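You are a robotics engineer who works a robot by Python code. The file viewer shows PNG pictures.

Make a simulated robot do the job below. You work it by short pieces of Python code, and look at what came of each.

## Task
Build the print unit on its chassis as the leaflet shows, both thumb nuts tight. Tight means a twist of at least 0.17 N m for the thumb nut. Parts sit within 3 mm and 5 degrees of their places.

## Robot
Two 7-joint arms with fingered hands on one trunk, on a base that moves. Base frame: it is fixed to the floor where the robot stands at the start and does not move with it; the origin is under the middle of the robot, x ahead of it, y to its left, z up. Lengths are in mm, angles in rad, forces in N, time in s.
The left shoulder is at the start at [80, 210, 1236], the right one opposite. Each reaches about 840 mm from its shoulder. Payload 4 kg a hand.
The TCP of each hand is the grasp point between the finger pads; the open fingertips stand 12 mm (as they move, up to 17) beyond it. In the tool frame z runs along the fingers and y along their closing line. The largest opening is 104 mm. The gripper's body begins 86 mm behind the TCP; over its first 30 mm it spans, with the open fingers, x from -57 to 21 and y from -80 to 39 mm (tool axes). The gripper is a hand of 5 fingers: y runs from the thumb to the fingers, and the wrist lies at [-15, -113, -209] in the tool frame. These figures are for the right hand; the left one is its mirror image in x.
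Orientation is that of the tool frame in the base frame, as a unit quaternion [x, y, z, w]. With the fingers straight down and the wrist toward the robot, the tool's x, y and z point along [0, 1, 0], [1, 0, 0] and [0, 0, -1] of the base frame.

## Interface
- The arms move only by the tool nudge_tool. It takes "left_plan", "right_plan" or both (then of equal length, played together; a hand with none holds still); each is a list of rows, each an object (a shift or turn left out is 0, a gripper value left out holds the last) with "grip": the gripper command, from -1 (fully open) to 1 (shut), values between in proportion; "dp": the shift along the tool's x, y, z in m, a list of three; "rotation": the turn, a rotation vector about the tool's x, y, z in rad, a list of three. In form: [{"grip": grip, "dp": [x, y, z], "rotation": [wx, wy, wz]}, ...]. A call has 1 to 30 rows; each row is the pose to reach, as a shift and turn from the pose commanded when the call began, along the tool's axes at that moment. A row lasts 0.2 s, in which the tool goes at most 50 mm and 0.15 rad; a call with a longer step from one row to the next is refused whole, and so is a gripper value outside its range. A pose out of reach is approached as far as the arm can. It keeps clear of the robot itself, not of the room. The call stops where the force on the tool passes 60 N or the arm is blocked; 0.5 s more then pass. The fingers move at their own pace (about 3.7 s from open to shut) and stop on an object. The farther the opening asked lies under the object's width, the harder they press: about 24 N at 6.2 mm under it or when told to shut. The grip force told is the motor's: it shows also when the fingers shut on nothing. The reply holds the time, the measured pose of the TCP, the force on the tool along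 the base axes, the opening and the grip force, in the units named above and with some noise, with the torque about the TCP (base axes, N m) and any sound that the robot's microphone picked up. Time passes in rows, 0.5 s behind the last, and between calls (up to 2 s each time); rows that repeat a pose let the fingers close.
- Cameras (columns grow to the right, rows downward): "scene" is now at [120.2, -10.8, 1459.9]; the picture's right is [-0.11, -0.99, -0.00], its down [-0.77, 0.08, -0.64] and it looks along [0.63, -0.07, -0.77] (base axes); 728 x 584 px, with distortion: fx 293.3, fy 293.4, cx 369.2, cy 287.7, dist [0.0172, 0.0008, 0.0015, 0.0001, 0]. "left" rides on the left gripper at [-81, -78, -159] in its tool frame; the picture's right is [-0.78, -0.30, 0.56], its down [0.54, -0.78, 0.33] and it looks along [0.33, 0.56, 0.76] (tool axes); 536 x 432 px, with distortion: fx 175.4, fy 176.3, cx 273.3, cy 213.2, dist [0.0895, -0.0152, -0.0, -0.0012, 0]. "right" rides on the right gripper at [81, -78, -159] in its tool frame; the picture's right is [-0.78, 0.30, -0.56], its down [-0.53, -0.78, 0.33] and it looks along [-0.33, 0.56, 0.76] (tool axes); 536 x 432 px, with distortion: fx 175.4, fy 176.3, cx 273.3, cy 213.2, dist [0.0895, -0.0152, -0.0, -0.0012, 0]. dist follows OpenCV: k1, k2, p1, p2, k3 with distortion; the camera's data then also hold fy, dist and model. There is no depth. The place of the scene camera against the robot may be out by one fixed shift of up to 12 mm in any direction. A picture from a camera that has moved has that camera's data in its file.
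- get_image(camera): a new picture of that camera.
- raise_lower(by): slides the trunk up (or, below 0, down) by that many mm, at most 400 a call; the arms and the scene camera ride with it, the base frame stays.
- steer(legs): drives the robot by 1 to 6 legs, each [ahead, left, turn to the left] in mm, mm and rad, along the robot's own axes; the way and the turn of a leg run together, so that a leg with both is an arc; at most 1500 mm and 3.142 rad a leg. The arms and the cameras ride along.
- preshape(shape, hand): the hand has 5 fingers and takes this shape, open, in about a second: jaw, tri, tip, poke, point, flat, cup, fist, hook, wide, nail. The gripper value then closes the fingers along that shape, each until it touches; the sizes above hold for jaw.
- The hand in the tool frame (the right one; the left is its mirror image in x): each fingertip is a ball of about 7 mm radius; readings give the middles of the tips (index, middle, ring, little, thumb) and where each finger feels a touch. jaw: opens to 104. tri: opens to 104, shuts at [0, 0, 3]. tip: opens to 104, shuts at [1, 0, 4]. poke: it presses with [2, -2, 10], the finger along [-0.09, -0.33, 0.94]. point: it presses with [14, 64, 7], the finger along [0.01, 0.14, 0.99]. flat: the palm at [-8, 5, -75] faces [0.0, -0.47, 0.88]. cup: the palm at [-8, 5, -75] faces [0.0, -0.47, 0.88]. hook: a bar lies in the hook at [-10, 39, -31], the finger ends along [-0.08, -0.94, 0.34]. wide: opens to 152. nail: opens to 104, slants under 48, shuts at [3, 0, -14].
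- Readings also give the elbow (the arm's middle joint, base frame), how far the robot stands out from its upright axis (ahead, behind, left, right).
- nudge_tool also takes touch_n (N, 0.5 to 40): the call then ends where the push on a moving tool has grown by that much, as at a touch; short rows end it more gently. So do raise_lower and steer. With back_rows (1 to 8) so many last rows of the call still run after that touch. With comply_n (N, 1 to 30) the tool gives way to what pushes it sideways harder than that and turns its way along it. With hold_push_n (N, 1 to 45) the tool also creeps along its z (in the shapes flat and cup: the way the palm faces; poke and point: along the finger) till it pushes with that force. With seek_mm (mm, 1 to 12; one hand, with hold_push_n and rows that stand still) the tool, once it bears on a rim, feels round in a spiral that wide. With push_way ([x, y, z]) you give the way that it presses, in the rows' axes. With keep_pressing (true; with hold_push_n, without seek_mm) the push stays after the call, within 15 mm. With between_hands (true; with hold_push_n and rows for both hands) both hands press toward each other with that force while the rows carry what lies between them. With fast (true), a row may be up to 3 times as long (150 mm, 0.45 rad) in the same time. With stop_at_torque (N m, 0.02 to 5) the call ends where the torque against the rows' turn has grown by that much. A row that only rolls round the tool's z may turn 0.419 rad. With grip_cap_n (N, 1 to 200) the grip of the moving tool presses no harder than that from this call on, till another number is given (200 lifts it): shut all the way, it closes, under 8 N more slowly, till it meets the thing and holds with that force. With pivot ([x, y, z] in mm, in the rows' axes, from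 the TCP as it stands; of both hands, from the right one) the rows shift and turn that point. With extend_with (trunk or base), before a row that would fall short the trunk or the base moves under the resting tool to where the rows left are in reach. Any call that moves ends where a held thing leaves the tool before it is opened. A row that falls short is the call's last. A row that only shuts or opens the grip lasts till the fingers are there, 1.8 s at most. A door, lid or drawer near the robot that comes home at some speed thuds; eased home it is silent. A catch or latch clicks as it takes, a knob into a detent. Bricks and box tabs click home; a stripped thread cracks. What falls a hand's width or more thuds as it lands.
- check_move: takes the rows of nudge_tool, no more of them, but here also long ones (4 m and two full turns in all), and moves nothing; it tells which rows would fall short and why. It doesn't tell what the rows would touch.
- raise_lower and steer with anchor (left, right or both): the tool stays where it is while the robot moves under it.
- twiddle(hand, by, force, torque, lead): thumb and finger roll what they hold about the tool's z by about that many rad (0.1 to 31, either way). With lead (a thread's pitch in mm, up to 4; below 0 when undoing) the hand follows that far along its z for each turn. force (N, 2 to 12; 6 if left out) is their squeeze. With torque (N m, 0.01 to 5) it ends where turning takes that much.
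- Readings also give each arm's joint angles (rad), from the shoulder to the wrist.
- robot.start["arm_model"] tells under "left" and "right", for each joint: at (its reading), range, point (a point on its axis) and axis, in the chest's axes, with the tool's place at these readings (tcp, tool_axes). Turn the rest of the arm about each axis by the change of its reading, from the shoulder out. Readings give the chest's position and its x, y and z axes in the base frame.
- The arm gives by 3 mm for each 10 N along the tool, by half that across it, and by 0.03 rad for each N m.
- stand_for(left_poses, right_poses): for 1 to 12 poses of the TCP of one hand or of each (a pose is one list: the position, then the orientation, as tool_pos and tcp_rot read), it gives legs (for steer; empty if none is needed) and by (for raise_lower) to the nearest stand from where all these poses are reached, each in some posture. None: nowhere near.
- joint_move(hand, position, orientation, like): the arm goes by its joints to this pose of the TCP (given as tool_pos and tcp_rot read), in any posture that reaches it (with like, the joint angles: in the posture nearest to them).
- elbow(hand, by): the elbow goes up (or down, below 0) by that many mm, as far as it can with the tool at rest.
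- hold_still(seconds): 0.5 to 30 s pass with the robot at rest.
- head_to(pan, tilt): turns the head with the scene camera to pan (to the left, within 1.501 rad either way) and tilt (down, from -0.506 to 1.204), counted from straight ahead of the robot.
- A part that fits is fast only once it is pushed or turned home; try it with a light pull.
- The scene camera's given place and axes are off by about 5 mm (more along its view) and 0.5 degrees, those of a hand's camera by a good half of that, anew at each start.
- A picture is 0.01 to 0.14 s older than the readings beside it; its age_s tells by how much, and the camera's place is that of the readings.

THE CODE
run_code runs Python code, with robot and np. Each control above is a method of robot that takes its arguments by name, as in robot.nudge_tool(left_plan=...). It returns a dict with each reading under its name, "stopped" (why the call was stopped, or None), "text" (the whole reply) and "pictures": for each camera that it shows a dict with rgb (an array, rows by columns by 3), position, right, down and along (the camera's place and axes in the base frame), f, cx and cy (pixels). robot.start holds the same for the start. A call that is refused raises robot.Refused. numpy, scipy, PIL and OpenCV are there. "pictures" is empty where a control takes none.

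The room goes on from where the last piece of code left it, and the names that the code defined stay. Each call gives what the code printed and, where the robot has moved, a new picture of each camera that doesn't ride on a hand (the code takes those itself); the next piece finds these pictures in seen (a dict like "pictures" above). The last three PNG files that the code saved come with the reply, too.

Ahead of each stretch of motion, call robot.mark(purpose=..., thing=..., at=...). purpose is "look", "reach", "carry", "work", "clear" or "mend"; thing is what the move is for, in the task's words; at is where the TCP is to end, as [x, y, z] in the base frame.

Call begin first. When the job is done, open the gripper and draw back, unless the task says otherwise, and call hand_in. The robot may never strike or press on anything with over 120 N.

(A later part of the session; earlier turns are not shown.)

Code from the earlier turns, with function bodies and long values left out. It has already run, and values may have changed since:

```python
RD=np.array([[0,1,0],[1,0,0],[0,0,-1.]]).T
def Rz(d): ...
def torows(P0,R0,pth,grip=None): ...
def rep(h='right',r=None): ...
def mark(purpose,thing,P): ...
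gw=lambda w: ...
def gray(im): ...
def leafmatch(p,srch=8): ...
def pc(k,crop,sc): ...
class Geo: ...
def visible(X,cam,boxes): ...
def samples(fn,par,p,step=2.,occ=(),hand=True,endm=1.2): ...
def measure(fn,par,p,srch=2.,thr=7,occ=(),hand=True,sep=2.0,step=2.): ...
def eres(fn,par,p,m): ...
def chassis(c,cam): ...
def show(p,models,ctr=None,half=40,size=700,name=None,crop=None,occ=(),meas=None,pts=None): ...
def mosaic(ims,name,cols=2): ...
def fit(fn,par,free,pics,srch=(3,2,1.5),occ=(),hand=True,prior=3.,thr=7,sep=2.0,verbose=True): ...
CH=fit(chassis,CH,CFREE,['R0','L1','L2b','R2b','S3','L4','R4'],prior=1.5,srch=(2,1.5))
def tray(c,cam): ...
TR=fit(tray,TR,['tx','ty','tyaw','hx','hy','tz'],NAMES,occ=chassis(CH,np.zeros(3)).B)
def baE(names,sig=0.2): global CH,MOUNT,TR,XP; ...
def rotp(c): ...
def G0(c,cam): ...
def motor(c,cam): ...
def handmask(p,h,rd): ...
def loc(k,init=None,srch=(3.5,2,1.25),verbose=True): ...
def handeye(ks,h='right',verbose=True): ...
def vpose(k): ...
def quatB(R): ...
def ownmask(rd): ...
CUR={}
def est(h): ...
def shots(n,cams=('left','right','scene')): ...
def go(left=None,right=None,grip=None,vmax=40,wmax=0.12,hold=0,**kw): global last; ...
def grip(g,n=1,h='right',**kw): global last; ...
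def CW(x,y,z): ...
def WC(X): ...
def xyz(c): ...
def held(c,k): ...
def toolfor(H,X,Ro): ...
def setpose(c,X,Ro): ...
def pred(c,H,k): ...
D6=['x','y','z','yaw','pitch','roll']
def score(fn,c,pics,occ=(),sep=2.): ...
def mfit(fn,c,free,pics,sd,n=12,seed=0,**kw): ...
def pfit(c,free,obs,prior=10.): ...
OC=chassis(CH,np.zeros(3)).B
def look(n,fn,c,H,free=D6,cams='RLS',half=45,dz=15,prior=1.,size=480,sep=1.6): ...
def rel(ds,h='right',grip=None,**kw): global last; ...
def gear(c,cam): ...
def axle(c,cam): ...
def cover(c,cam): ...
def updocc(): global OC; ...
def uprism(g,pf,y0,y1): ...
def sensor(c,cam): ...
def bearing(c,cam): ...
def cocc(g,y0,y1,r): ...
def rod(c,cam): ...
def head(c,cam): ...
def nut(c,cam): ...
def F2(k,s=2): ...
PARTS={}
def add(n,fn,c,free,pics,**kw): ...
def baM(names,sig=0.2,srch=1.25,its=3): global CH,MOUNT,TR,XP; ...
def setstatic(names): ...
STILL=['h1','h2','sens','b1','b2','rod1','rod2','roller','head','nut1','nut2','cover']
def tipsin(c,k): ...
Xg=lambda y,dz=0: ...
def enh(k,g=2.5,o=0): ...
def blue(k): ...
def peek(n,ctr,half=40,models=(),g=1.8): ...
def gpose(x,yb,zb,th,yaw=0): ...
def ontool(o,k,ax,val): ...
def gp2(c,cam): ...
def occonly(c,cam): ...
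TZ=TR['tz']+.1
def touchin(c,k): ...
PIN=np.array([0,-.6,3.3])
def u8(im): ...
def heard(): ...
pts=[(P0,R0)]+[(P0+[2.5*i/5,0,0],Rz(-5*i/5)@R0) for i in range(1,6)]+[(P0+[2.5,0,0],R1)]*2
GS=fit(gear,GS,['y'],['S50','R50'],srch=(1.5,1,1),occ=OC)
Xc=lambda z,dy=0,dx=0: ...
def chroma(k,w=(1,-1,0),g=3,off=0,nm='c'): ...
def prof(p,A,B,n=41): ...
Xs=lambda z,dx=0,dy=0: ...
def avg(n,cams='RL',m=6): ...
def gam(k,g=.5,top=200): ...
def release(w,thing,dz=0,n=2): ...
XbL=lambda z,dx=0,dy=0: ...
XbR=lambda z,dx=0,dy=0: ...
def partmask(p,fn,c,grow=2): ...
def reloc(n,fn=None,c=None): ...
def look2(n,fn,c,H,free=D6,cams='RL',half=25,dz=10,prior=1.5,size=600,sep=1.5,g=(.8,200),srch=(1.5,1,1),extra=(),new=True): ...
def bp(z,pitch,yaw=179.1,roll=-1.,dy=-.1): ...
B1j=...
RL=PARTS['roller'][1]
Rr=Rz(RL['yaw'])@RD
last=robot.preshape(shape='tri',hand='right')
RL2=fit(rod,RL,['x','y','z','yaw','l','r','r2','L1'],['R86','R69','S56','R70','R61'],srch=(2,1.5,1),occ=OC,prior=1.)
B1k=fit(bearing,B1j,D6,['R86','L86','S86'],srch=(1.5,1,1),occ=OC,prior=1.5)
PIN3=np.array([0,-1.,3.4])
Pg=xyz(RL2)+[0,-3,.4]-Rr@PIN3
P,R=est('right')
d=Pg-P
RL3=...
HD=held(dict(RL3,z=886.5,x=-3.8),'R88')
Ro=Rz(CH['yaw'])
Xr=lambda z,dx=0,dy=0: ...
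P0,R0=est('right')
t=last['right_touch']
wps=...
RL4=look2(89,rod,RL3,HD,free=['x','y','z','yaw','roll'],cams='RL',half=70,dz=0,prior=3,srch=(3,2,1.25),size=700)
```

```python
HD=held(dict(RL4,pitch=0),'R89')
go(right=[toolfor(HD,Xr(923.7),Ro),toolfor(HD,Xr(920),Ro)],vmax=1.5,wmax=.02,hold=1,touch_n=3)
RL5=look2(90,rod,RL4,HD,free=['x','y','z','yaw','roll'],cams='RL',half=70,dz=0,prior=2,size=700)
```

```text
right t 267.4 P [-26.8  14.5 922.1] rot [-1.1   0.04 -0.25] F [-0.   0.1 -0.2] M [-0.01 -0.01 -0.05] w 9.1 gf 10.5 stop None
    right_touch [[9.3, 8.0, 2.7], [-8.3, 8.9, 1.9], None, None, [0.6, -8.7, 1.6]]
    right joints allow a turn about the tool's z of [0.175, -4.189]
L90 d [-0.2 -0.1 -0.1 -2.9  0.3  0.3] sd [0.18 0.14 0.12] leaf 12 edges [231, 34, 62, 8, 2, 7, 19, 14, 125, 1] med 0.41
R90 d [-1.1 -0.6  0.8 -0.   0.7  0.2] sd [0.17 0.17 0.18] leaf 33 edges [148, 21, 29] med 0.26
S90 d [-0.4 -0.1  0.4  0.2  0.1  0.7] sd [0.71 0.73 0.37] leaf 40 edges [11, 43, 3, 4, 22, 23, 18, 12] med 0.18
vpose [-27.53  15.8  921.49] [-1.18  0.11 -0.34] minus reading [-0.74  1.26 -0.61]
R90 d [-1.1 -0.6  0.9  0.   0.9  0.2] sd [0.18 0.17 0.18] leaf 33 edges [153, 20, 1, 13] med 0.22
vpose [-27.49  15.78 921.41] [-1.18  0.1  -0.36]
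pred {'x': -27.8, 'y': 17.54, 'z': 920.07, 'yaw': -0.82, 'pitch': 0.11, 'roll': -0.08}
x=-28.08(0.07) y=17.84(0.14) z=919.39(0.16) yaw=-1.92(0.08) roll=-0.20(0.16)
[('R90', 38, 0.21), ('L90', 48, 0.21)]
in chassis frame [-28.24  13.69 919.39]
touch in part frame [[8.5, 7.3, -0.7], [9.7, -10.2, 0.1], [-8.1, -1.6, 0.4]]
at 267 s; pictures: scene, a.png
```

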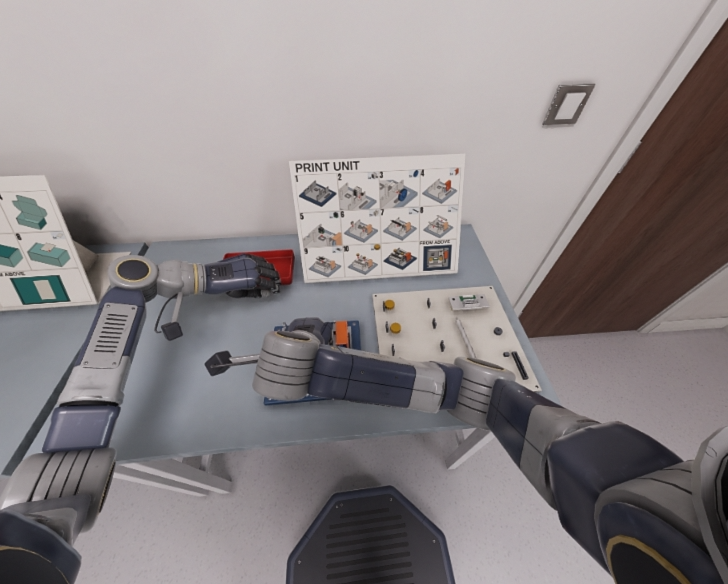

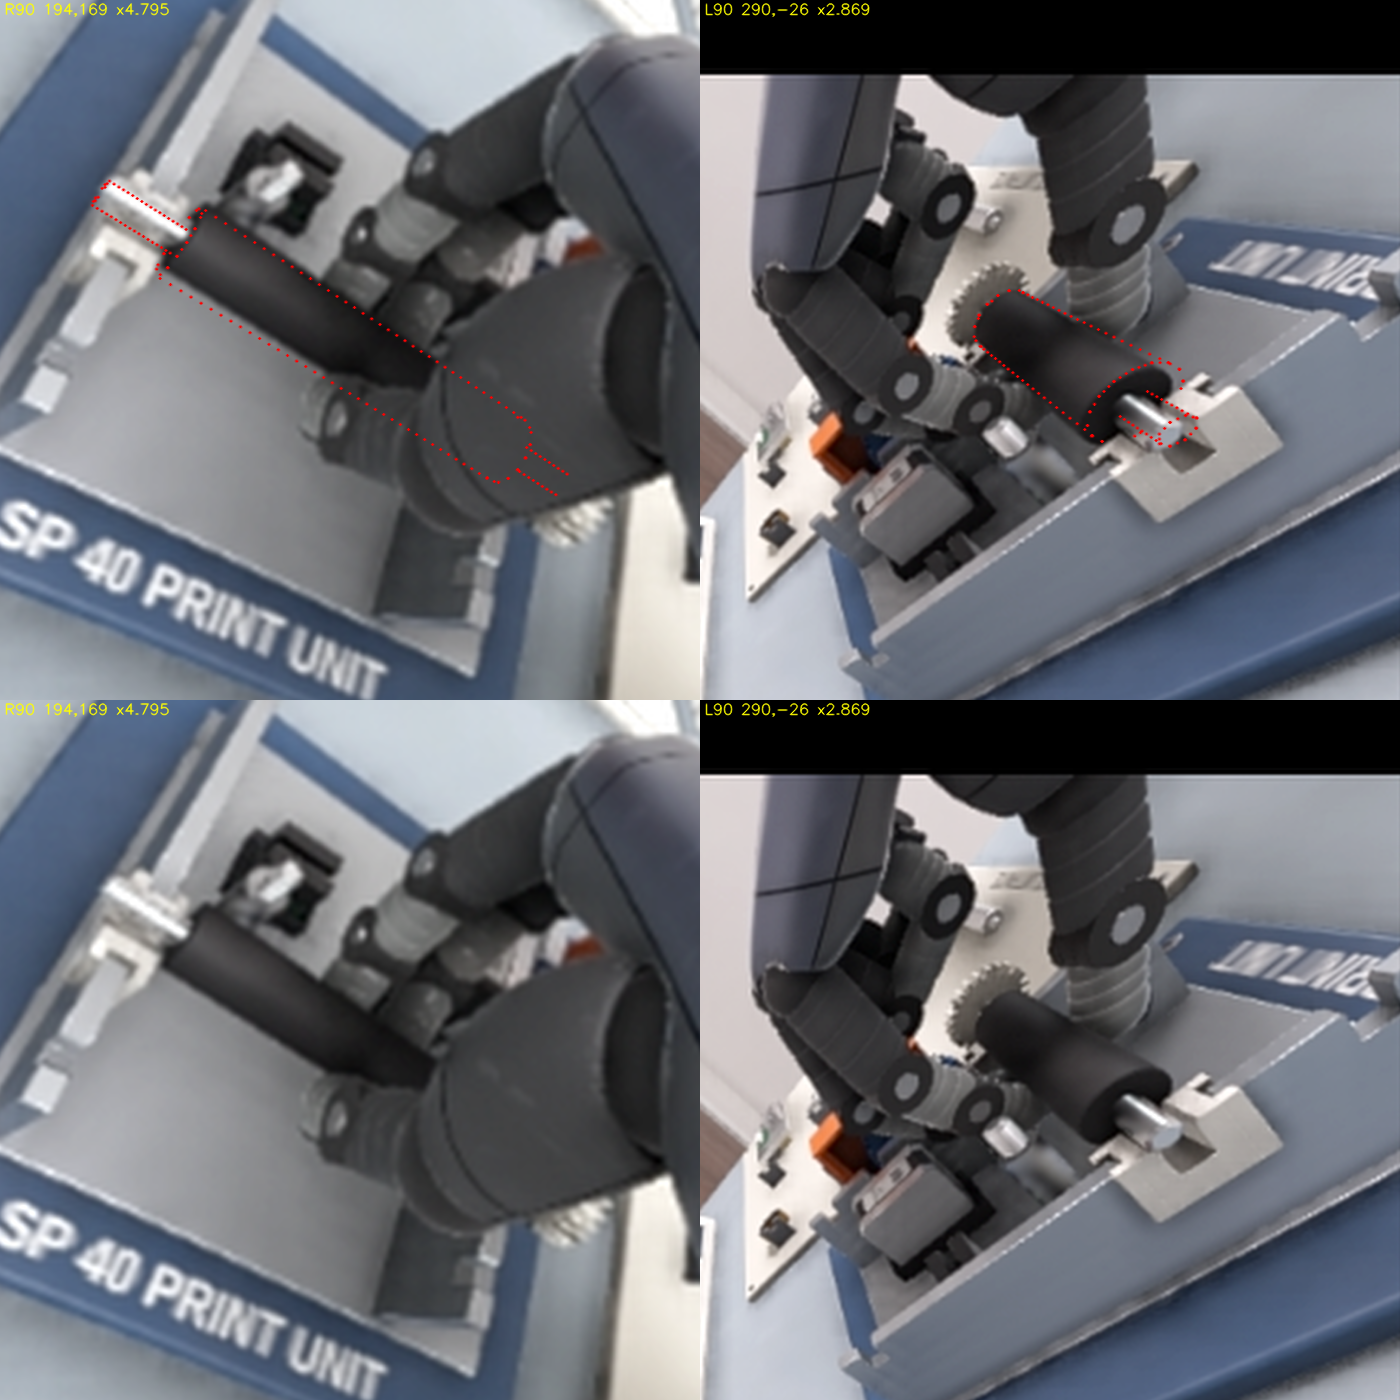

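```python
gs=[gam(k,.8,200) for k in('R90','L90')]
RL6=mfit(rod,dict(RL5,x=RL5['x']+.7,yaw=-2.8),['x','y','z','yaw','roll'],gs,[.6,.3,.3,.7,.3],occ=OC,sep=1.5,n=8);print(WC(xyz(RL6)))
def ends(c,L=55): print('ends',[WC(xyz(c)+rotp(c)@[0,e*L,0]).round(2).tolist() for e in(1,-1)])
ends(RL6);touchin(RL6,'R90')
c=dict(RL6,showg=1,L2=64,gr=13.5);c4=dict(RL4,showg=1,L2=64,gr=13.5)
mosaic([show(gs[0],[(rod,c)],xyz(c),70,600,occ=OC),show(gs[1],[(rod,c)],xyz(c),45,600,occ=OC),show(gam('L89',.8,200),[(rod,c4),(gear,GS)],Xr(915,10,-65),28,600),show(gs[1],[(rod,c),(gear,GS)],Xr(915,10,-65),28,600)],'a.png',2)
```

```text
72.6 [-27.36, 17.87, 919.75, -2.94, 0.08]
72.6 [-27.36, 17.9, 919.77, -2.97, 0.15]
72.5 [-27.37, 17.85, 919.75, -2.94, 0.07]
x=-27.36(0.05) y=17.87(0.13) z=919.75(0.13) yaw=-2.97(0.06) roll=0.15(0.15)
[('R90', 49, 0.24), ('L90', 70, 0.14)]
[-27.52   13.734 919.754]
ends [[-25.34, 68.69, 919.89], [-29.7, -41.22, 919.61]]
touch in part frame [[7.7, 7.4, -1.1], [9.1, -10.1, -0.2], [-8.7, -1.8, 0.1]]
at 267 s; pictures: a.png
```

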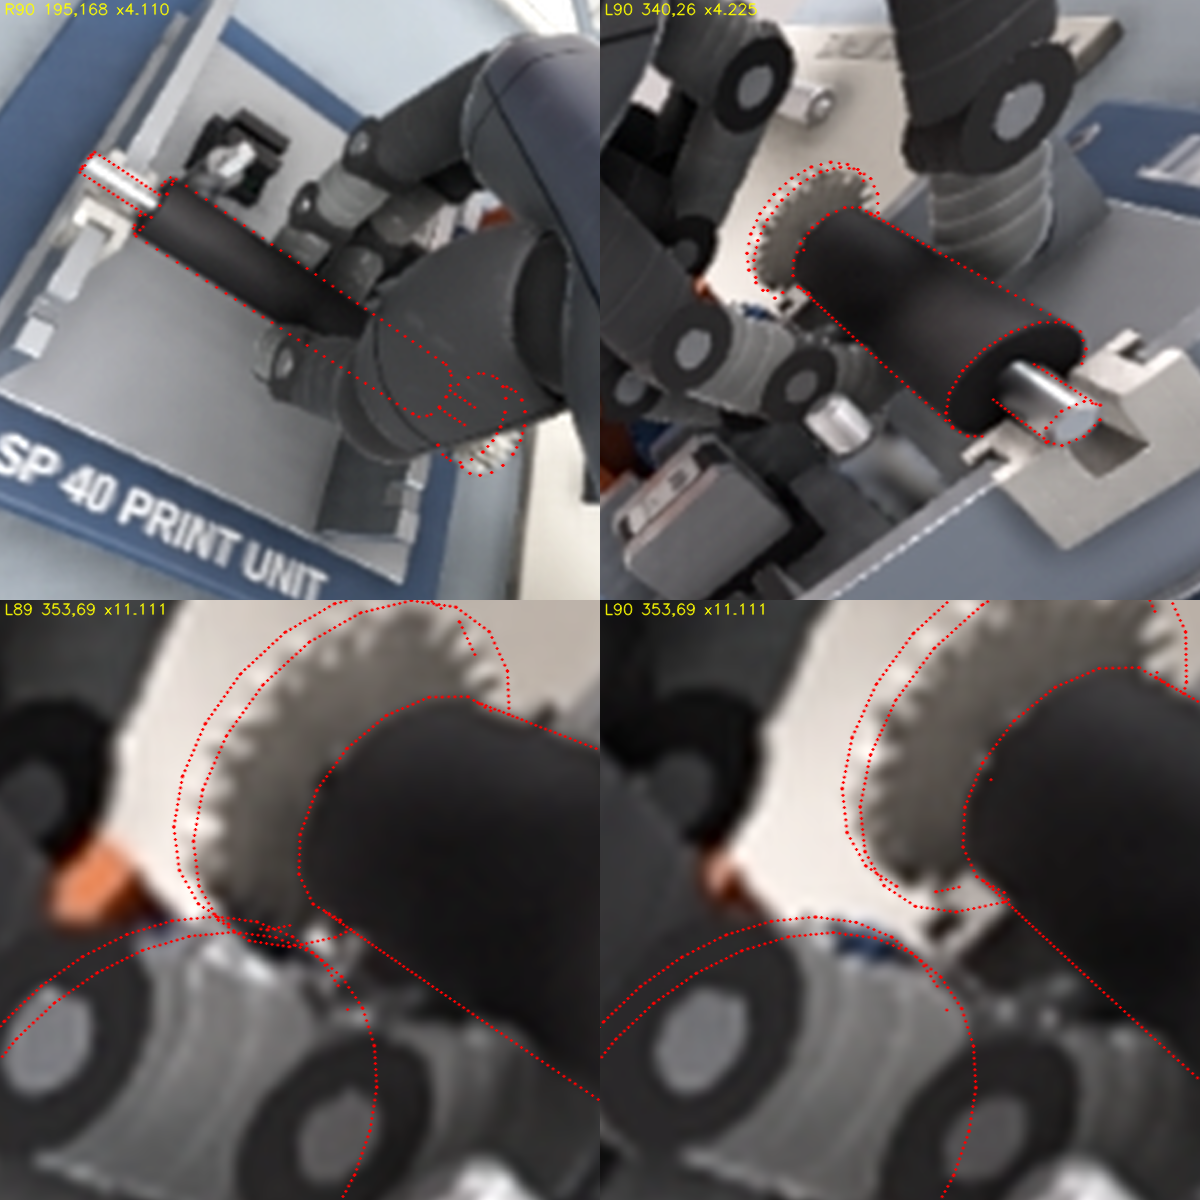

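```python
HD=held(dict(RL6,pitch=0),'R90')
go(right=[toolfor(HD,Xr(919.2),Ro)],vmax=1.5,wmax=.02,hold=1)
RL7=look2(91,rod,RL6,HD,free=['x','y','z','yaw','roll'],cams='RL',half=70,dz=0,prior=2,size=600,srch=(3,2,1.25));ends(RL7)
```

```text
right t 268.3 P [-25.9  15.6 921.7] rot [ 0.87  0.23 -0.54] F [ 0.7 -0.7  0.1] M [-0.02 -0.02  0.  ] w 9.1 gf 9.8 stop None
    right_touch [[9.6, 7.9, 3.4], [-9.1, 8.2, 1.8], None, None, [1.3, -8.1, 1.3]]
    right joints allow a turn about the tool's z of [0.349, -4.189]
L91 d [-0.2 -0.3 -0.1 -2.8  0.3  0.4] sd [0.18 0.14 0.11] leaf 12 edges [230, 34, 61, 8, 1, 8, 19, 13, 123, 5] med 0.44
R91 d [-2.3  0.9  0.2 -0.3  1.7  0.6] sd [0.17 0.15 0.18] leaf 32 edges [151, 23, 26] med 0.28
S91 d [-0.3 -0.   0.3  0.2  0.1  0.6] sd [0.72 0.72 0.37] leaf 40 edges [9, 43, 3, 4, 22, 23, 18, 9] med 0.17
vpose [-26.74  15.88 920.99] [ 0.83  0.22 -0.49] minus reading [-0.83  0.26 -0.71]
R91 d [-2.2  0.8  0.2 -0.5  1.8  0.6] sd [0.18 0.17 0.17] leaf 32 edges [149, 23, 10] med 0.27
vpose [-26.65  15.87 921.01] [ 0.82  0.22 -0.5 ]
pred {'x': -26.6, 'y': 17.97, 'z': 919.35, 'yaw': -0.97, 'pitch': 0.13, 'roll': 0.01}
x=-26.52(0.05) y=17.80(0.13) z=919.23(0.15) yaw=-1.14(0.08) roll=-0.28(0.17)
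[('R91', 47, 0.24), ('L91', 68, 0.34)]
in chassis frame [-26.68  13.67 919.23]
touch in part frame [[7.5, 7.9, -1.7], [8.4, -10.8, -0.0], [-8.2, -0.9, 0.5]]
ends [[-26.26, 68.67, 918.96], [-27.11, -41.33, 919.49]]
at 268 s; pictures: scene, a.png
```

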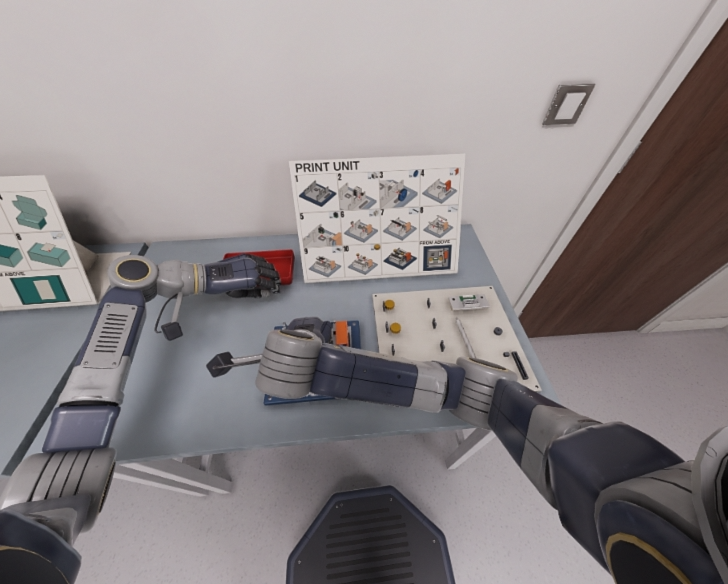

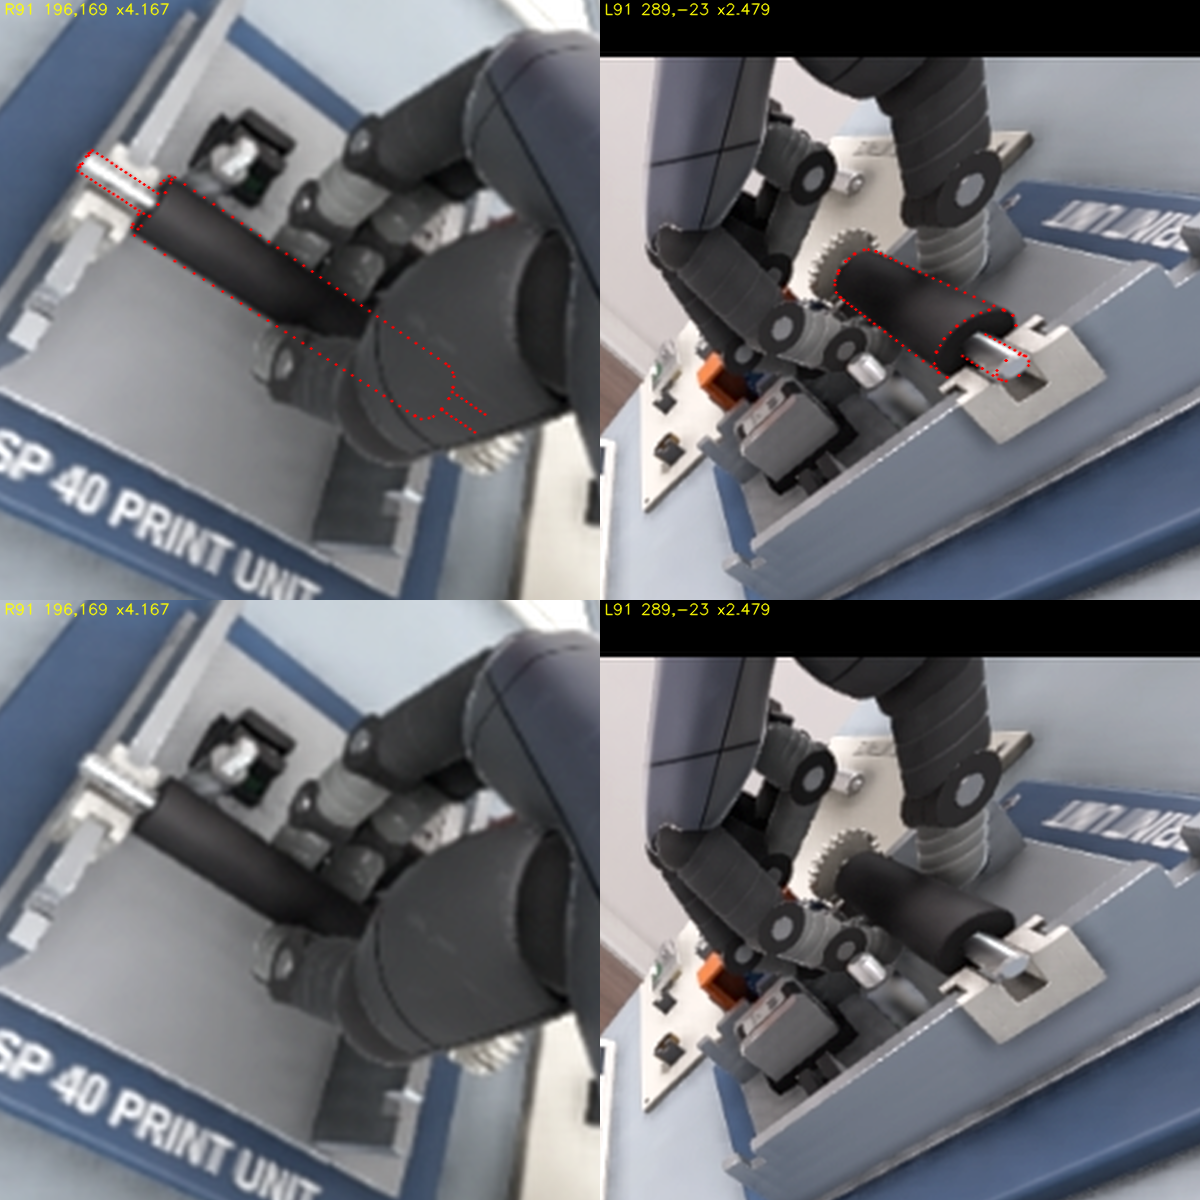

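```python
HD=held(dict(RL7,pitch=0,roll=-.1),'R91')
go(right=[toolfor(HD,Xr(918.3),Ro),toolfor(HD,Xr(907.8),Ro)],vmax=1.,wmax=.01,touch_n=3);heard()
RL8=look2(92,rod,RL7,HD,free=['x','y','z','yaw','roll'],cams='RL',half=70,dz=0,prior=2,size=600,srch=(3,2,1.25));ends(RL8)
```

```text
right t 271.1 P [-26.9  14.5 910.4] rot [ 1.37 -0.44 -0.16] F [-0.3 -0.6 -0.6] M [-0.02  0.02 -0.01] w 9.1 gf 9.7 stop None
    right_touch [[10.0, 7.7, 3.2], [-9.1, 6.7, 1.6], None, None, [1.8, -9.2, 1.7]]
    right joints allow a turn about the tool's z of [0.349, -4.189]
sound: []
L92 d [-0.6  0.2  0.1 -2.1  1.5  0.2] sd [0.19 0.14 0.11] leaf 12 edges [218, 29, 52, 8, 6, 9, 19, 16, 122, 13] med 0.42
R92 d [ 0.4  0.2  1.2 -2.   2.7 -0.8] sd [0.16 0.15 0.17] leaf 32 edges [163, 22, 26] med 0.28
S92 d [-0.4 -0.1  0.3  0.2  0.   0.6] sd [0.7  0.71 0.36] leaf 40 edges [19, 45, 3, 4, 22, 23, 18, 13] med 0.17
vpose [-26.27  16.05 909.96] [ 1.4  -0.25 -0.13] minus reading [ 0.61  1.54 -0.44]
R92 d [ 0.3  0.3  1.2 -1.9  2.8 -0.8] sd [0.16 0.16 0.17] leaf 32 edges [161, 21, 8] med 0.28
vpose [-26.27  16.05 909.91] [ 1.4  -0.26 -0.14]
pred {'x': -26.14, 'y': 17.99, 'z': 908.14, 'yaw': -0.56, 'pitch': -0.47, 'roll': 0.26}
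x=-26.26(0.08) y=18.21(0.18) z=908.38(0.25) yaw=-0.38(0.15) roll=0.59(0.32)
[('R92', 34, 0.14), ('L92', 50, 0.4)]
in chassis frame [-26.43  14.09 908.38]
touch in part frame [[7.4, 8.0, -1.8], [7.0, -11.1, 0.0], [-9.2, -0.7, -0.1]]
ends [[-26.73, 69.09, 908.95], [-26.12, -40.91, 907.82]]
at 271 s; pictures: scene, a.png
```

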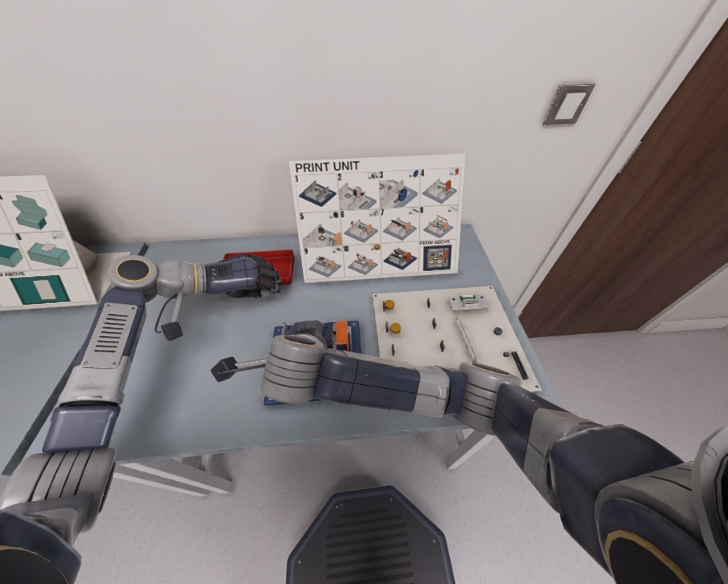

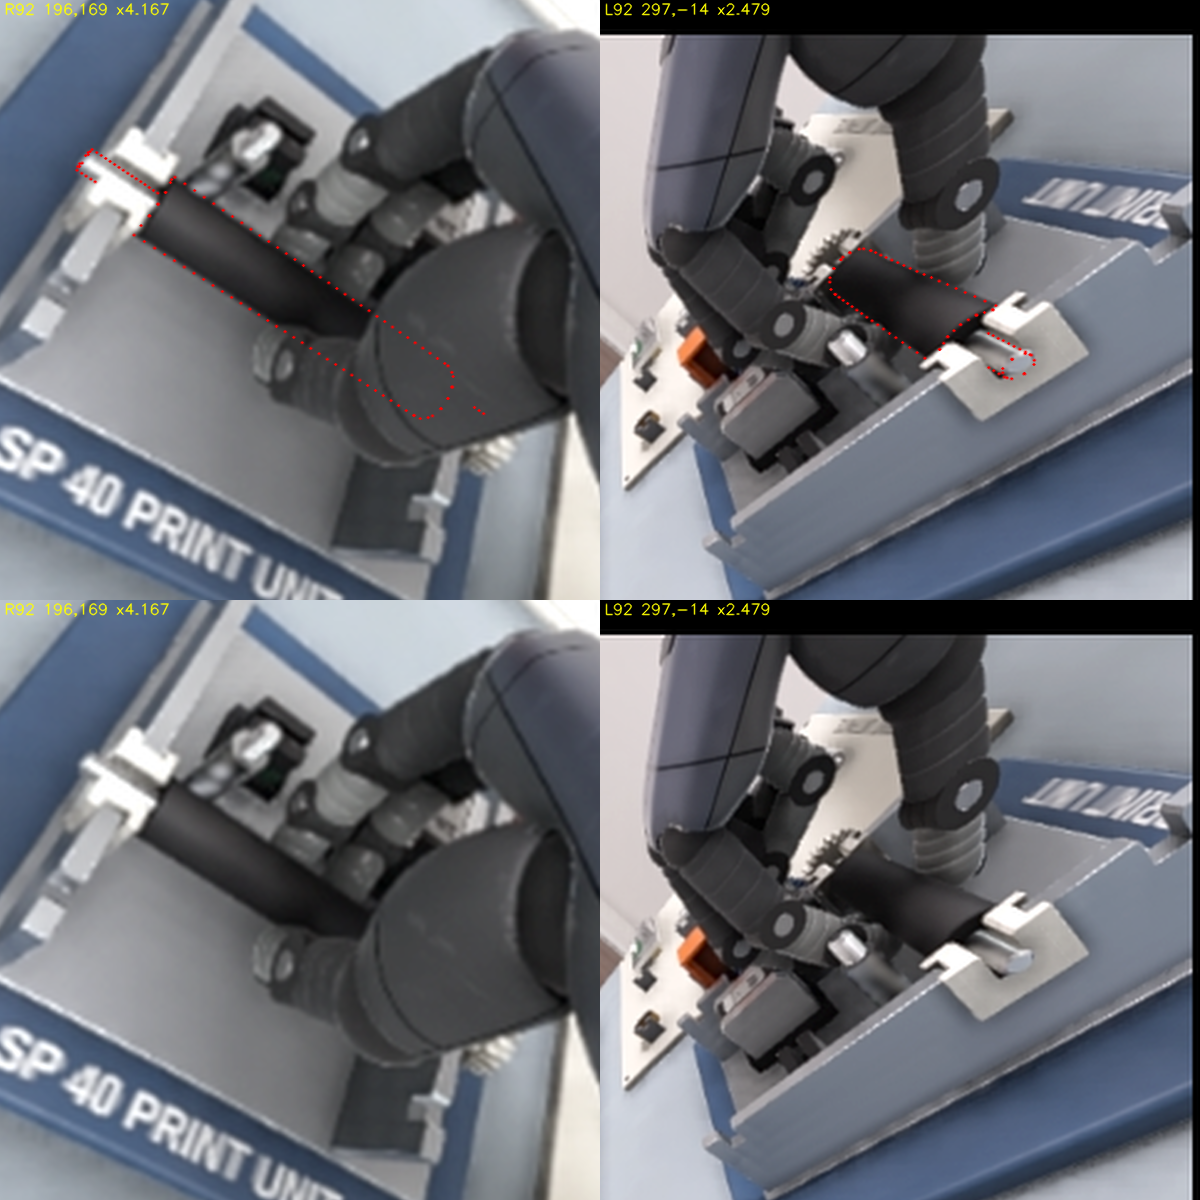

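```python
mark('work','roller',est('right')[0]+[0,0,-1.5])
rel([[0,0,-.7*i] for i in range(1,9)],touch_n=9);heard()
RL9=look2(93,rod,dict(RL8,z=907.3,roll=0),None,free=['x','y','z','yaw','roll'],cams='RL',half=70,dz=0,prior=2,size=600,srch=(2,1.5,1.25));ends(RL9)
```

```text
right t 273.1 P [-26.5  14.  908. ] rot [ 1.44 -0.41 -0.  ] F [ 0.2 -0.3  5.9] M [-0.07 -0.02 -0.01] w 9.8 gf 10.0 stop None
    right_touch [[9.8, 7.3, 2.5], [-8.6, 7.0, 2.2], [-33.7, 17.3, -28.6], None, [1.1, -8.4, 0.2]]
    right joints allow a turn about the tool's z of [0.349, -4.189]
sound: []
L93 d [-0.6  0.2  0.1 -1.9  1.4  0. ] sd [0.18 0.14 0.11] leaf 12 edges [225, 29, 47, 8, 7, 9, 20, 15, 121, 14] med 0.41
R93 d [ 0.9  0.2 -0.4 -0.7  1.6  1. ] sd [0.15 0.14 0.16] leaf 32 edges [172, 21, 26] med 0.3
S93 d [-0.3 -0.   0.5  0.2 -0.   0.5] sd [0.68 0.71 0.36] leaf 40 edges [19, 45, 3, 5, 23, 23, 18, 13] med 0.18
vpose [-26.47  16.24 907.17] [ 1.4  -0.38 -0.05] minus reading [ 0.01  2.23 -0.83]
R93 d [ 0.9  0.2 -0.4 -0.6  1.8  0.9] sd [0.15 0.15 0.16] leaf 32 edges [173, 21, 8] med 0.28
vpose [-26.47  16.25 907.13] [ 1.41 -0.39 -0.06]
pred {'x': -26.26, 'y': 18.21, 'z': 907.3, 'yaw': -0.38, 'pitch': -0.47, 'roll': 0.0}
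x=-26.17(0.08) y=18.38(0.14) z=907.13(0.25) yaw=-0.48(0.11) roll=-0.60(0.35)
[('R93', 32, 0.08), ('L93', 51, 0.22)]
in chassis frame [-26.33  14.25 907.13]
touch in part frame [[6.7, 7.9, -2.4], [7.0, -10.5, -2.3], [18.2, -35.5, 28.2], [-8.7, -1.3, -0.2]]
ends [[-26.53, 69.25, 906.56], [-26.13, -40.74, 907.7]]
at 273 s; pictures: scene, a.png
```

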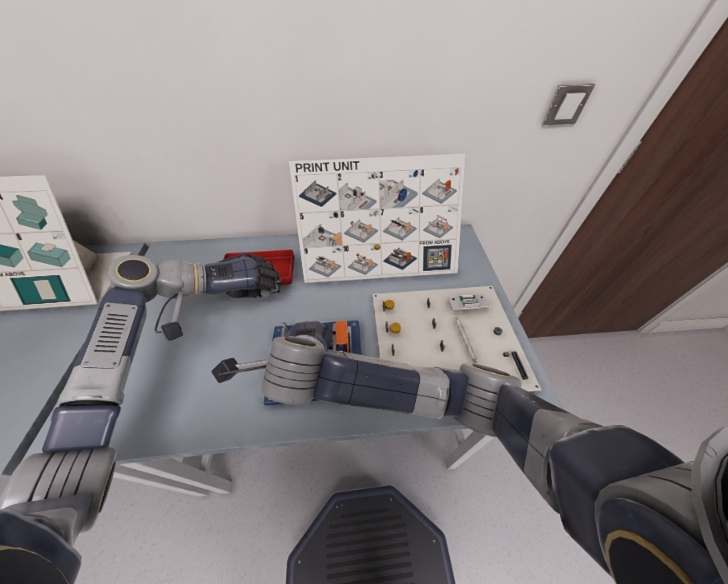

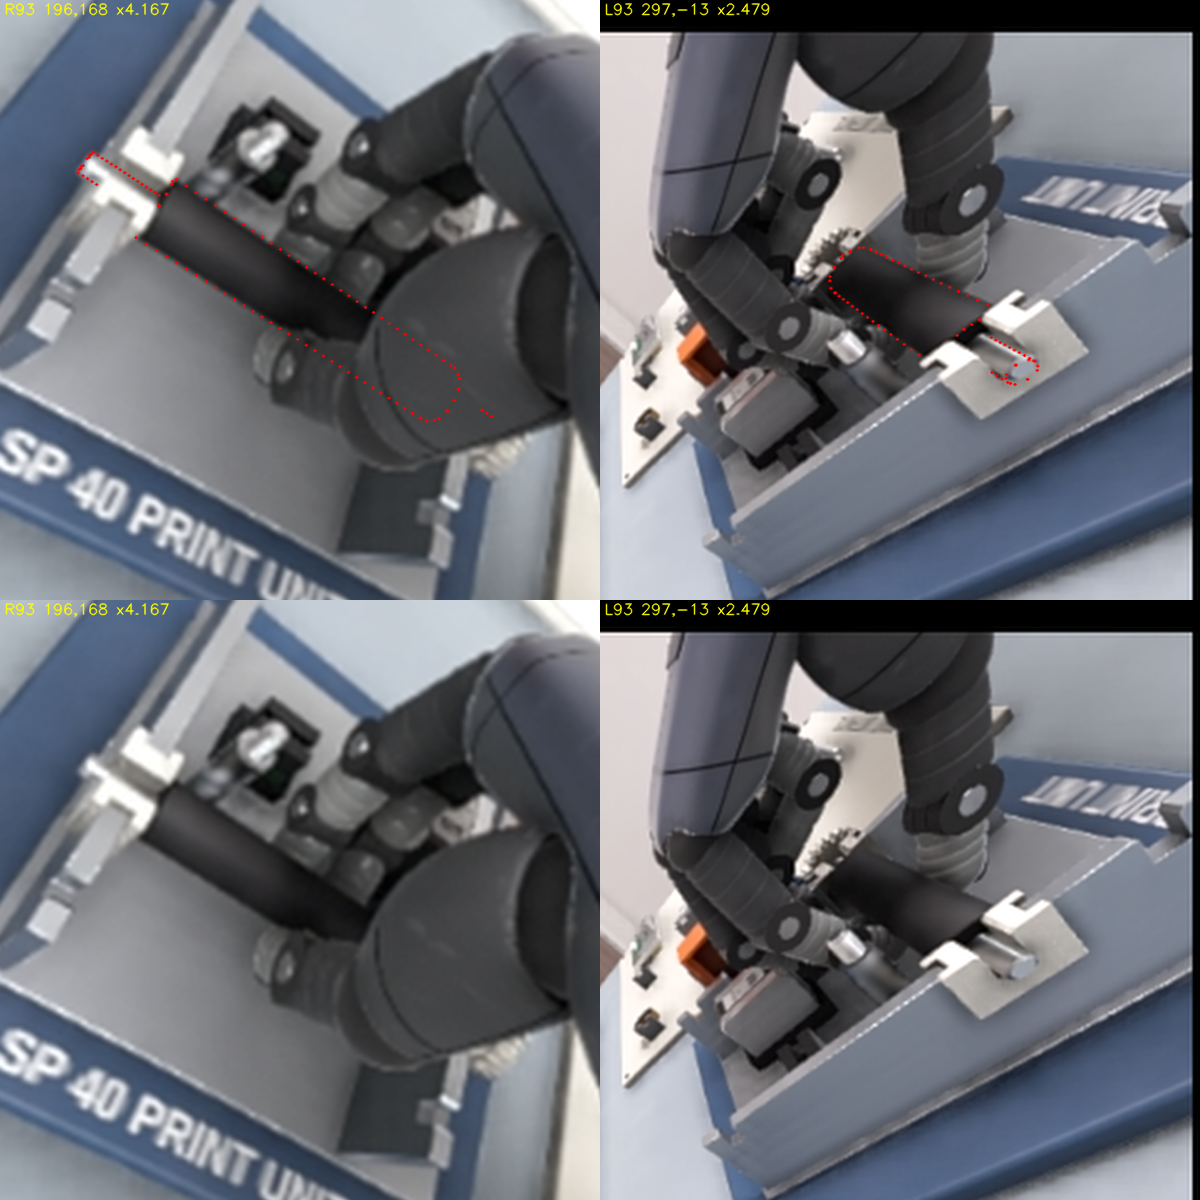

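```python
P0,R0=est('right');mark('work','roller',P0+[0,0,18])
rel([[0,0,3]]*3,grip=gw(24))
if any(last.get('right_touch') or []): grip(gw(24),1)
assert not any(last.get('right_touch') or [])
shots(94);P0,R0=est('right')
Pp=Xr(907.2+21,.35,-1)-R0@PIN3
pts=[(P0+(Pp-P0)*f,R0) for f in(.3,.7,1,1,1)]
rows=torows(P0,R0,pts,None)
for r in rows[2:]: r['grip']=1.
last=robot.nudge_tool(right_plan=rows);rep();CUR['right']=(last['clock'],Pp,R0);print(last['right_fingertips'])
rel([[0,0,-1.*i] for i in range(1,15)],touch_n=12);heard()
RL10=look2(95,rod,dict(RL9,z=907.3,roll=0),None,free=['x','y','z','yaw','roll'],cams='RL',half=70,dz=0,prior=2,size=600,srch=(2,1.5,1.25));ends(RL10)
```

```text
right t 274.1 P [-26.9  14.9 907.6] rot [ 1.53 -0.44 -0.16] F [0.2 1.  2.4] M [-0.09 -0.01  0.  ] w 21.8 gf 0.0 stop None
    right_mean force [0.17, 0.62, 1.16]
    right_touch [None, None, [-31.9, 12.0, -34.2], None, None]
    right joints allow a turn about the tool's z of [0.349, -4.189]
right t 274.6 P [-27.   15.1 908.1] rot [ 1.53 -0.44 -0.16] F [-1.   0.6  2.1] M [-0.06 -0.03 -0.01] w 23.6 gf 0.0 stop None
    right_mean force [0.06, 0.72, 1.15]
    right_touch [None, None, [-32.4, 17.8, -27.1], None, None]
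    right joints allow a turn about the tool's z of [0.349, -4.189]
[7.5, 19.2, 3.4] [0.4, -20.0, 2.5]
Traceback (most recent call last):
  File "code142", line 4, in <module>
    assert not any(last.get('right_touch') or [])
           ^^^^^^^^^^^^^^^^^^^^^^^^^^^^^^^^^^^^^^
AssertionError
at 275 s; pictures: scene
```

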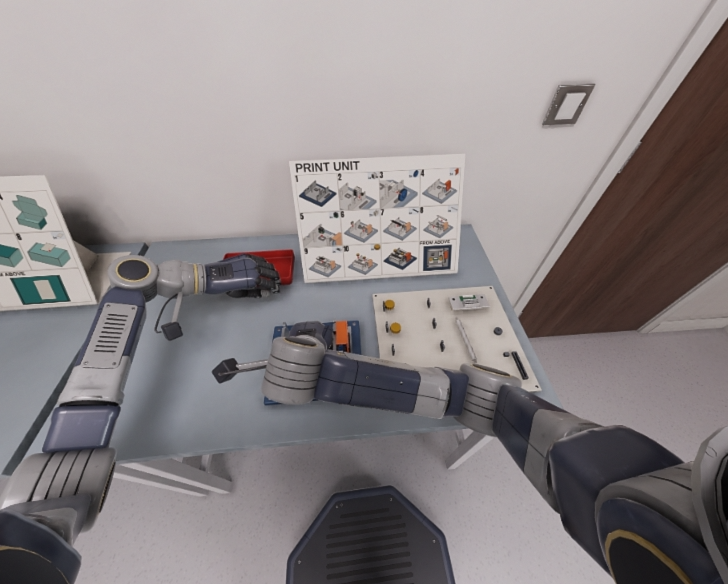

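```python
shots(94);P0,R0=est('right')
Pp=Xr(907.2+21,.35,-1)-R0@PIN3
pts=[(P0+(Pp-P0)*f,R0) for f in(.3,.7,1,1,1,1)]
rows=torows(P0,R0,pts,None)
for r in rows[3:]: r['grip']=1.
last=robot.nudge_tool(right_plan=rows);rep();assert last['stopped'] is None
CUR['right']=(last['clock'],Pp,R0);print(last['right_fingertips'])
rel([[0,0,-1.*i] for i in range(1,15)],touch_n=12);heard()
RL10=look2(95,rod,dict(RL9,z=907.3,roll=0),None,free=['x','y','z','yaw','roll'],cams='RL',half=70,dz=0,prior=2,size=600,srch=(2,1.5,1.25));ends(RL10)
```

```text
L94 d [-0.5  0.2  0.1 -2.   1.2  0.2] sd [0.19 0.14 0.11] leaf 12 edges [226, 29, 45, 8, 7, 9, 21, 15, 121, 18] med 0.44
R94 d [-0.6 -0.6  0.3 -2.   1.2 -0.1] sd [0.15 0.15 0.16] leaf 32 edges [170, 21, 26] med 0.29
S94 d [-0.3 -0.1  0.5  0.2 -0.   0.6] sd [0.68 0.72 0.36] leaf 40 edges [20, 45, 3, 4, 22, 23, 18, 13] med 0.16
vpose [-26.9   15.52 907.55] [ 1.46 -0.32 -0.22] minus reading [ 0.1   0.42 -0.55]
right t 277.4 P [-24.2  15.9 932.6] rot [ 1.44 -0.29 -0.19] F [ 0.7  0.4 -0.3] M [-0.01  0.02  0.  ] w 0.0 gf 2.6 stop None
    right_mean force [0.03, -0.05, -0.2]
    right joints allow a turn about the tool's z of [1.571, -4.189]
[[9.0, 3.3, 3.7], [-8.3, 3.1, 3.5], [-25.0, -6.5, -61.7], [-35.7, -8.9, -67.2], [-0.5, -5.6, 1.7]]
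right t 280.2 P [-22.4  17.1 928.9] rot [ 1.54 -0.35 -0.1 ] F [0.6 0.5 3.1] M [-0.04 -0.03  0.01] w 0.0 gf 10.0 stop stopped in row 12 (right hand): the force on the tool changed by as much as was asked; the commanded pose now lies on the row's line, as far along as the tool got
    right joints allow a turn about the tool's z of [0.349, -4.189]
    stopped in row 12 (right hand) the force on the tool changed by as much as was asked; the commanded pose now lies on the row's line, as far along as the tool got
sound: []
L95 d [-0.5  0.6  0.3 -1.8  1.4 -0.2] sd [0.18 0.12 0.11] leaf 12 edges [251, 36, 65, 8, 7, 18, 11, 121] med 0.39
R95 d [-1.9 -1.  -0.6 -1.1  1.5  0.5] sd [0.18 0.16 0.17] leaf 31 edges [149, 24, 24] med 0.29
S95 d [-0.6 -0.3  0.8  0.   0.2  0.5] sd [0.78 0.74 0.38] leaf 40 edges [42, 3, 4, 21, 23, 16, 6] med 0.16
vpose [-24.13  17.9  927.41] [ 1.48 -0.24 -0.16] minus reading [-1.71  0.77 -1.49]
R95 d [-2.  -0.9 -0.5 -1.   1.8  0.5] sd [0.18 0.17 0.17] leaf 31 edges [155, 24, 1, 8] med 0.26
vpose [-24.11  17.91 927.27] [ 1.48 -0.26 -0.17]
pred {'x': -26.17, 'y': 18.38, 'z': 907.3, 'yaw': -0.48, 'pitch': -0.47, 'roll': 0.0}
x=-26.58(0.07) y=18.25(0.14) z=907.54(0.20) yaw=-0.88(0.09) roll=-0.69(0.25)
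[('R95', 37, 0.13), ('L95', 54, 0.26)]
in chassis frame [-26.74  14.13 907.54]
ends [[-26.57, 69.12, 906.88], [-26.92, -40.87, 908.2]]
at 280 s; pictures: scene, a.png
```

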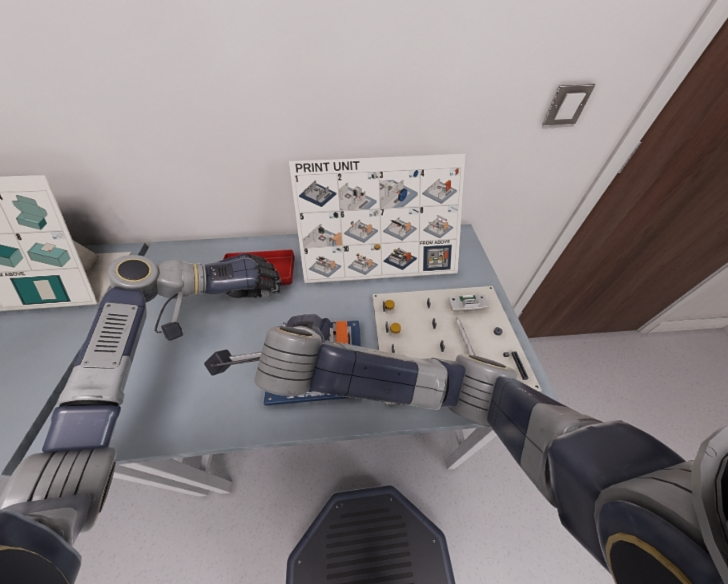

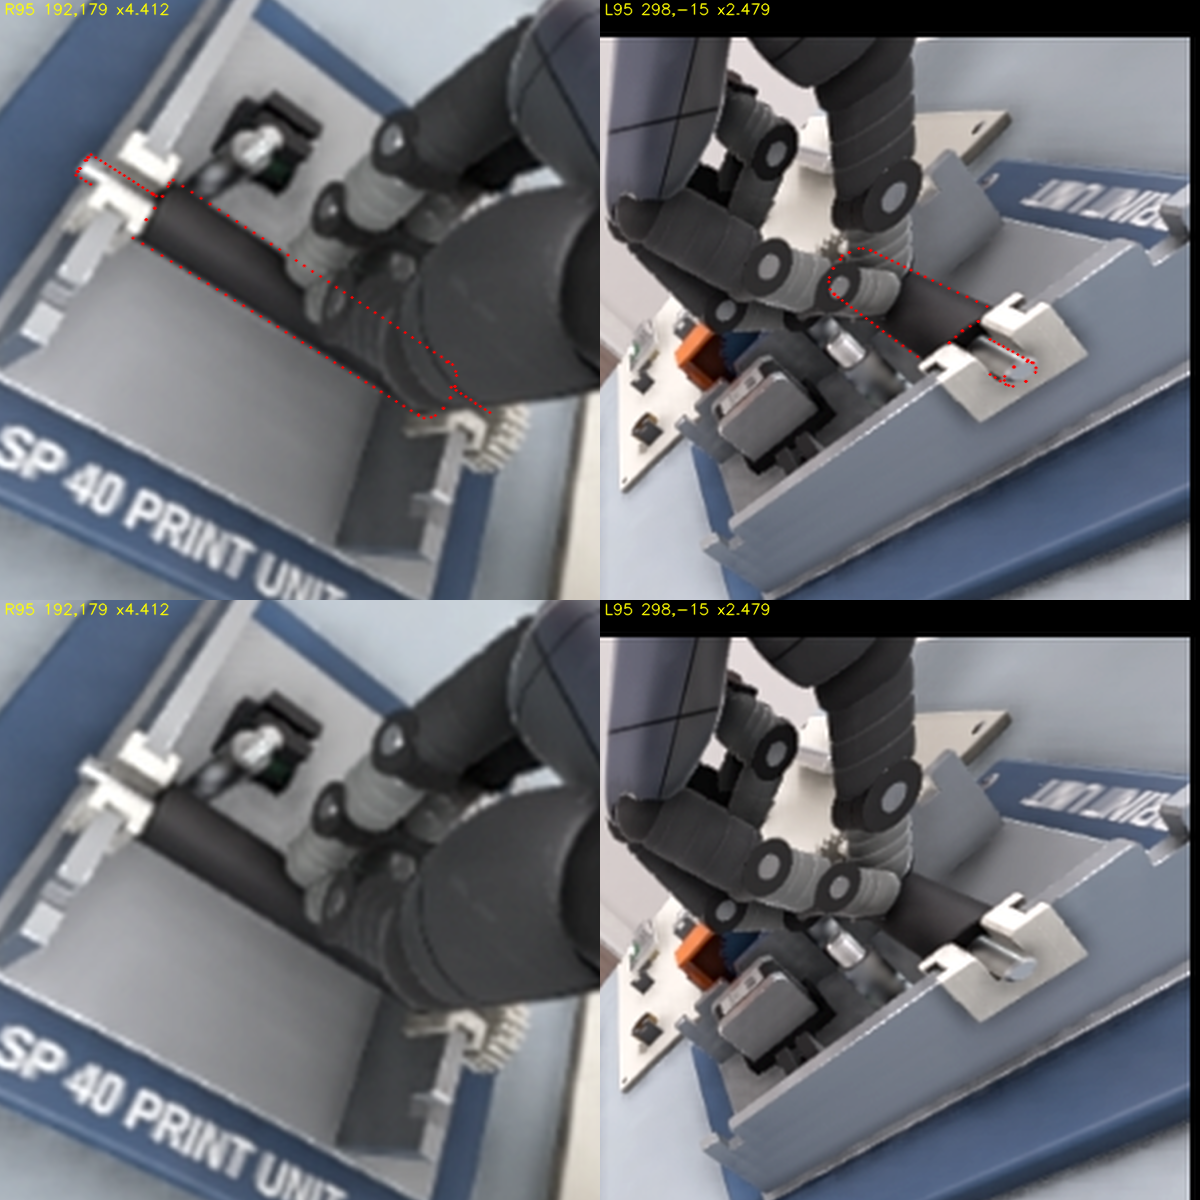

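```python
PARTS['roller']=(rod,dict(RL10,roll=0,z=907.2,L2=64,gr=13.3),D6);STILL.append('roller');STILL.remove('rod2');setstatic(STILL)
D2=PARTS['rod2'][1]
Rr=Rz(D2['yaw'])@RD;Pg=np.array([D2['x'],D2['y'],879.5])+[1,0,0]
P0,R0=est('right')
mark('reach','steel rod',Pg)
rel([[0,0,4],[0,0,12]])
wps=[(P0+[-12,-10,35],R0),(np.array([-62,-130,962.]),Rr),(Pg+[0,15,55],Rr),(Pg+[0,0,18],Rr)]
go(right=wps,vmax=28,grip=gw(26),hold=1)
assert last['stopped'] is None
shots(96);reloc(96)
D2b=fit(rod,D2,['x','y','z','yaw','l','r','r2','L1','L2'],['R96','R69','S95','S96','R70','R56','R52'],srch=(2,1.5,1),occ=OC,prior=1.)
print(TR,TZ)
mosaic([show(enh(k,1.1),[(rod,D2b)],xyz(D2),70,500,occ=OC) for k in('R96','S95','R56')]+[show(gam(k,.8,200),[PARTS['roller'][:2]],Xr(907),80,500,occ=OC) for k in('R96','L96','S96')],'a.png',3)
```

```text
right t 281.1 P [-25.2  16.8 940.2] rot [ 1.38 -0.19 -0.13] F [-0.6 -0.7 -0.5] M [ 0.01  0.   -0.01] w 0.0 gf 7.8 stop None
    right joints allow a turn about the tool's z of [0.175, -4.189]
right t 285.3 P [ -81.7 -324.6  897.9] rot [-2.34  0.32 -0.05] F [ 0.8 -0.4  0.1] M [ 0.02  0.02 -0.02] w 24.9 gf 0.1 stop None
    right joints allow a turn about the tool's z of [1.745, -0.698]
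L96 d [-0.3 -1.  -0.7  0.6  2.7  3. ] sd [0.17 0.09 0.1 ] leaf 12 edges [319, 55, 65, 8, 10, 9, 20, 47, 119, 23, 52] med 0.44
R96 d [-0.8  0.8  1.   0.5 -0.3 -1.6] sd [0.29 0.22 0.19] leaf 5 edges [61, 56, 12, 15, 19, 31, 33, 1] med 0.32
S96 d [-0.6  0.4  0.6  0.8  0.3  0.5] sd [0.57 0.71 0.28] leaf 40 edges [156, 57, 29, 3, 5, 23, 22, 18, 21, 8, 7, 50] med 0.3
vpose [ -83.86 -323.59  895.68] [-2.39  0.33 -0.02] minus reading [-2.16  0.97 -2.22]
R96 d [-0.7  0.8  1.   0.3 -0.4 -1.7] sd [0.3  0.23 0.19] leaf 4 edges [60, 56, 12, 15, 18, 30, 33, 1] med 0.34
vpose [ -83.85 -323.59  895.7 ] [-2.39  0.34 -0.02]
x=-83.52(0.05) y=-322.28(0.15) z=871.43(0.15) yaw=-2.45(0.08) l=101.72(0.31) r=6.03(0.03) r2=2.56(0.05) L1=59.92(0.19) L2=59.41(0.31)
[('R96', 32, 0.12), ('R69', 41, 0.1), ('S95', 15, 0.11), ('S96', 0, 0), ('R70', 36, 0.13), ('R56', 42, 0.11), ('R52', 51, 0.12)]
{'tx': np.float64(24.7128299657662), 'ty': np.float64(-293.2320661797198), 'tyaw': np.float64(-0.7253830696802068), 'hx': np.float64(139.96633944688043), 'hy': np.float64(160.00924273190273), 'tz': np.float64(864.442498820859), 'tb': 863} 864.542498820859
at 285 s; pictures: scene, a.png
```

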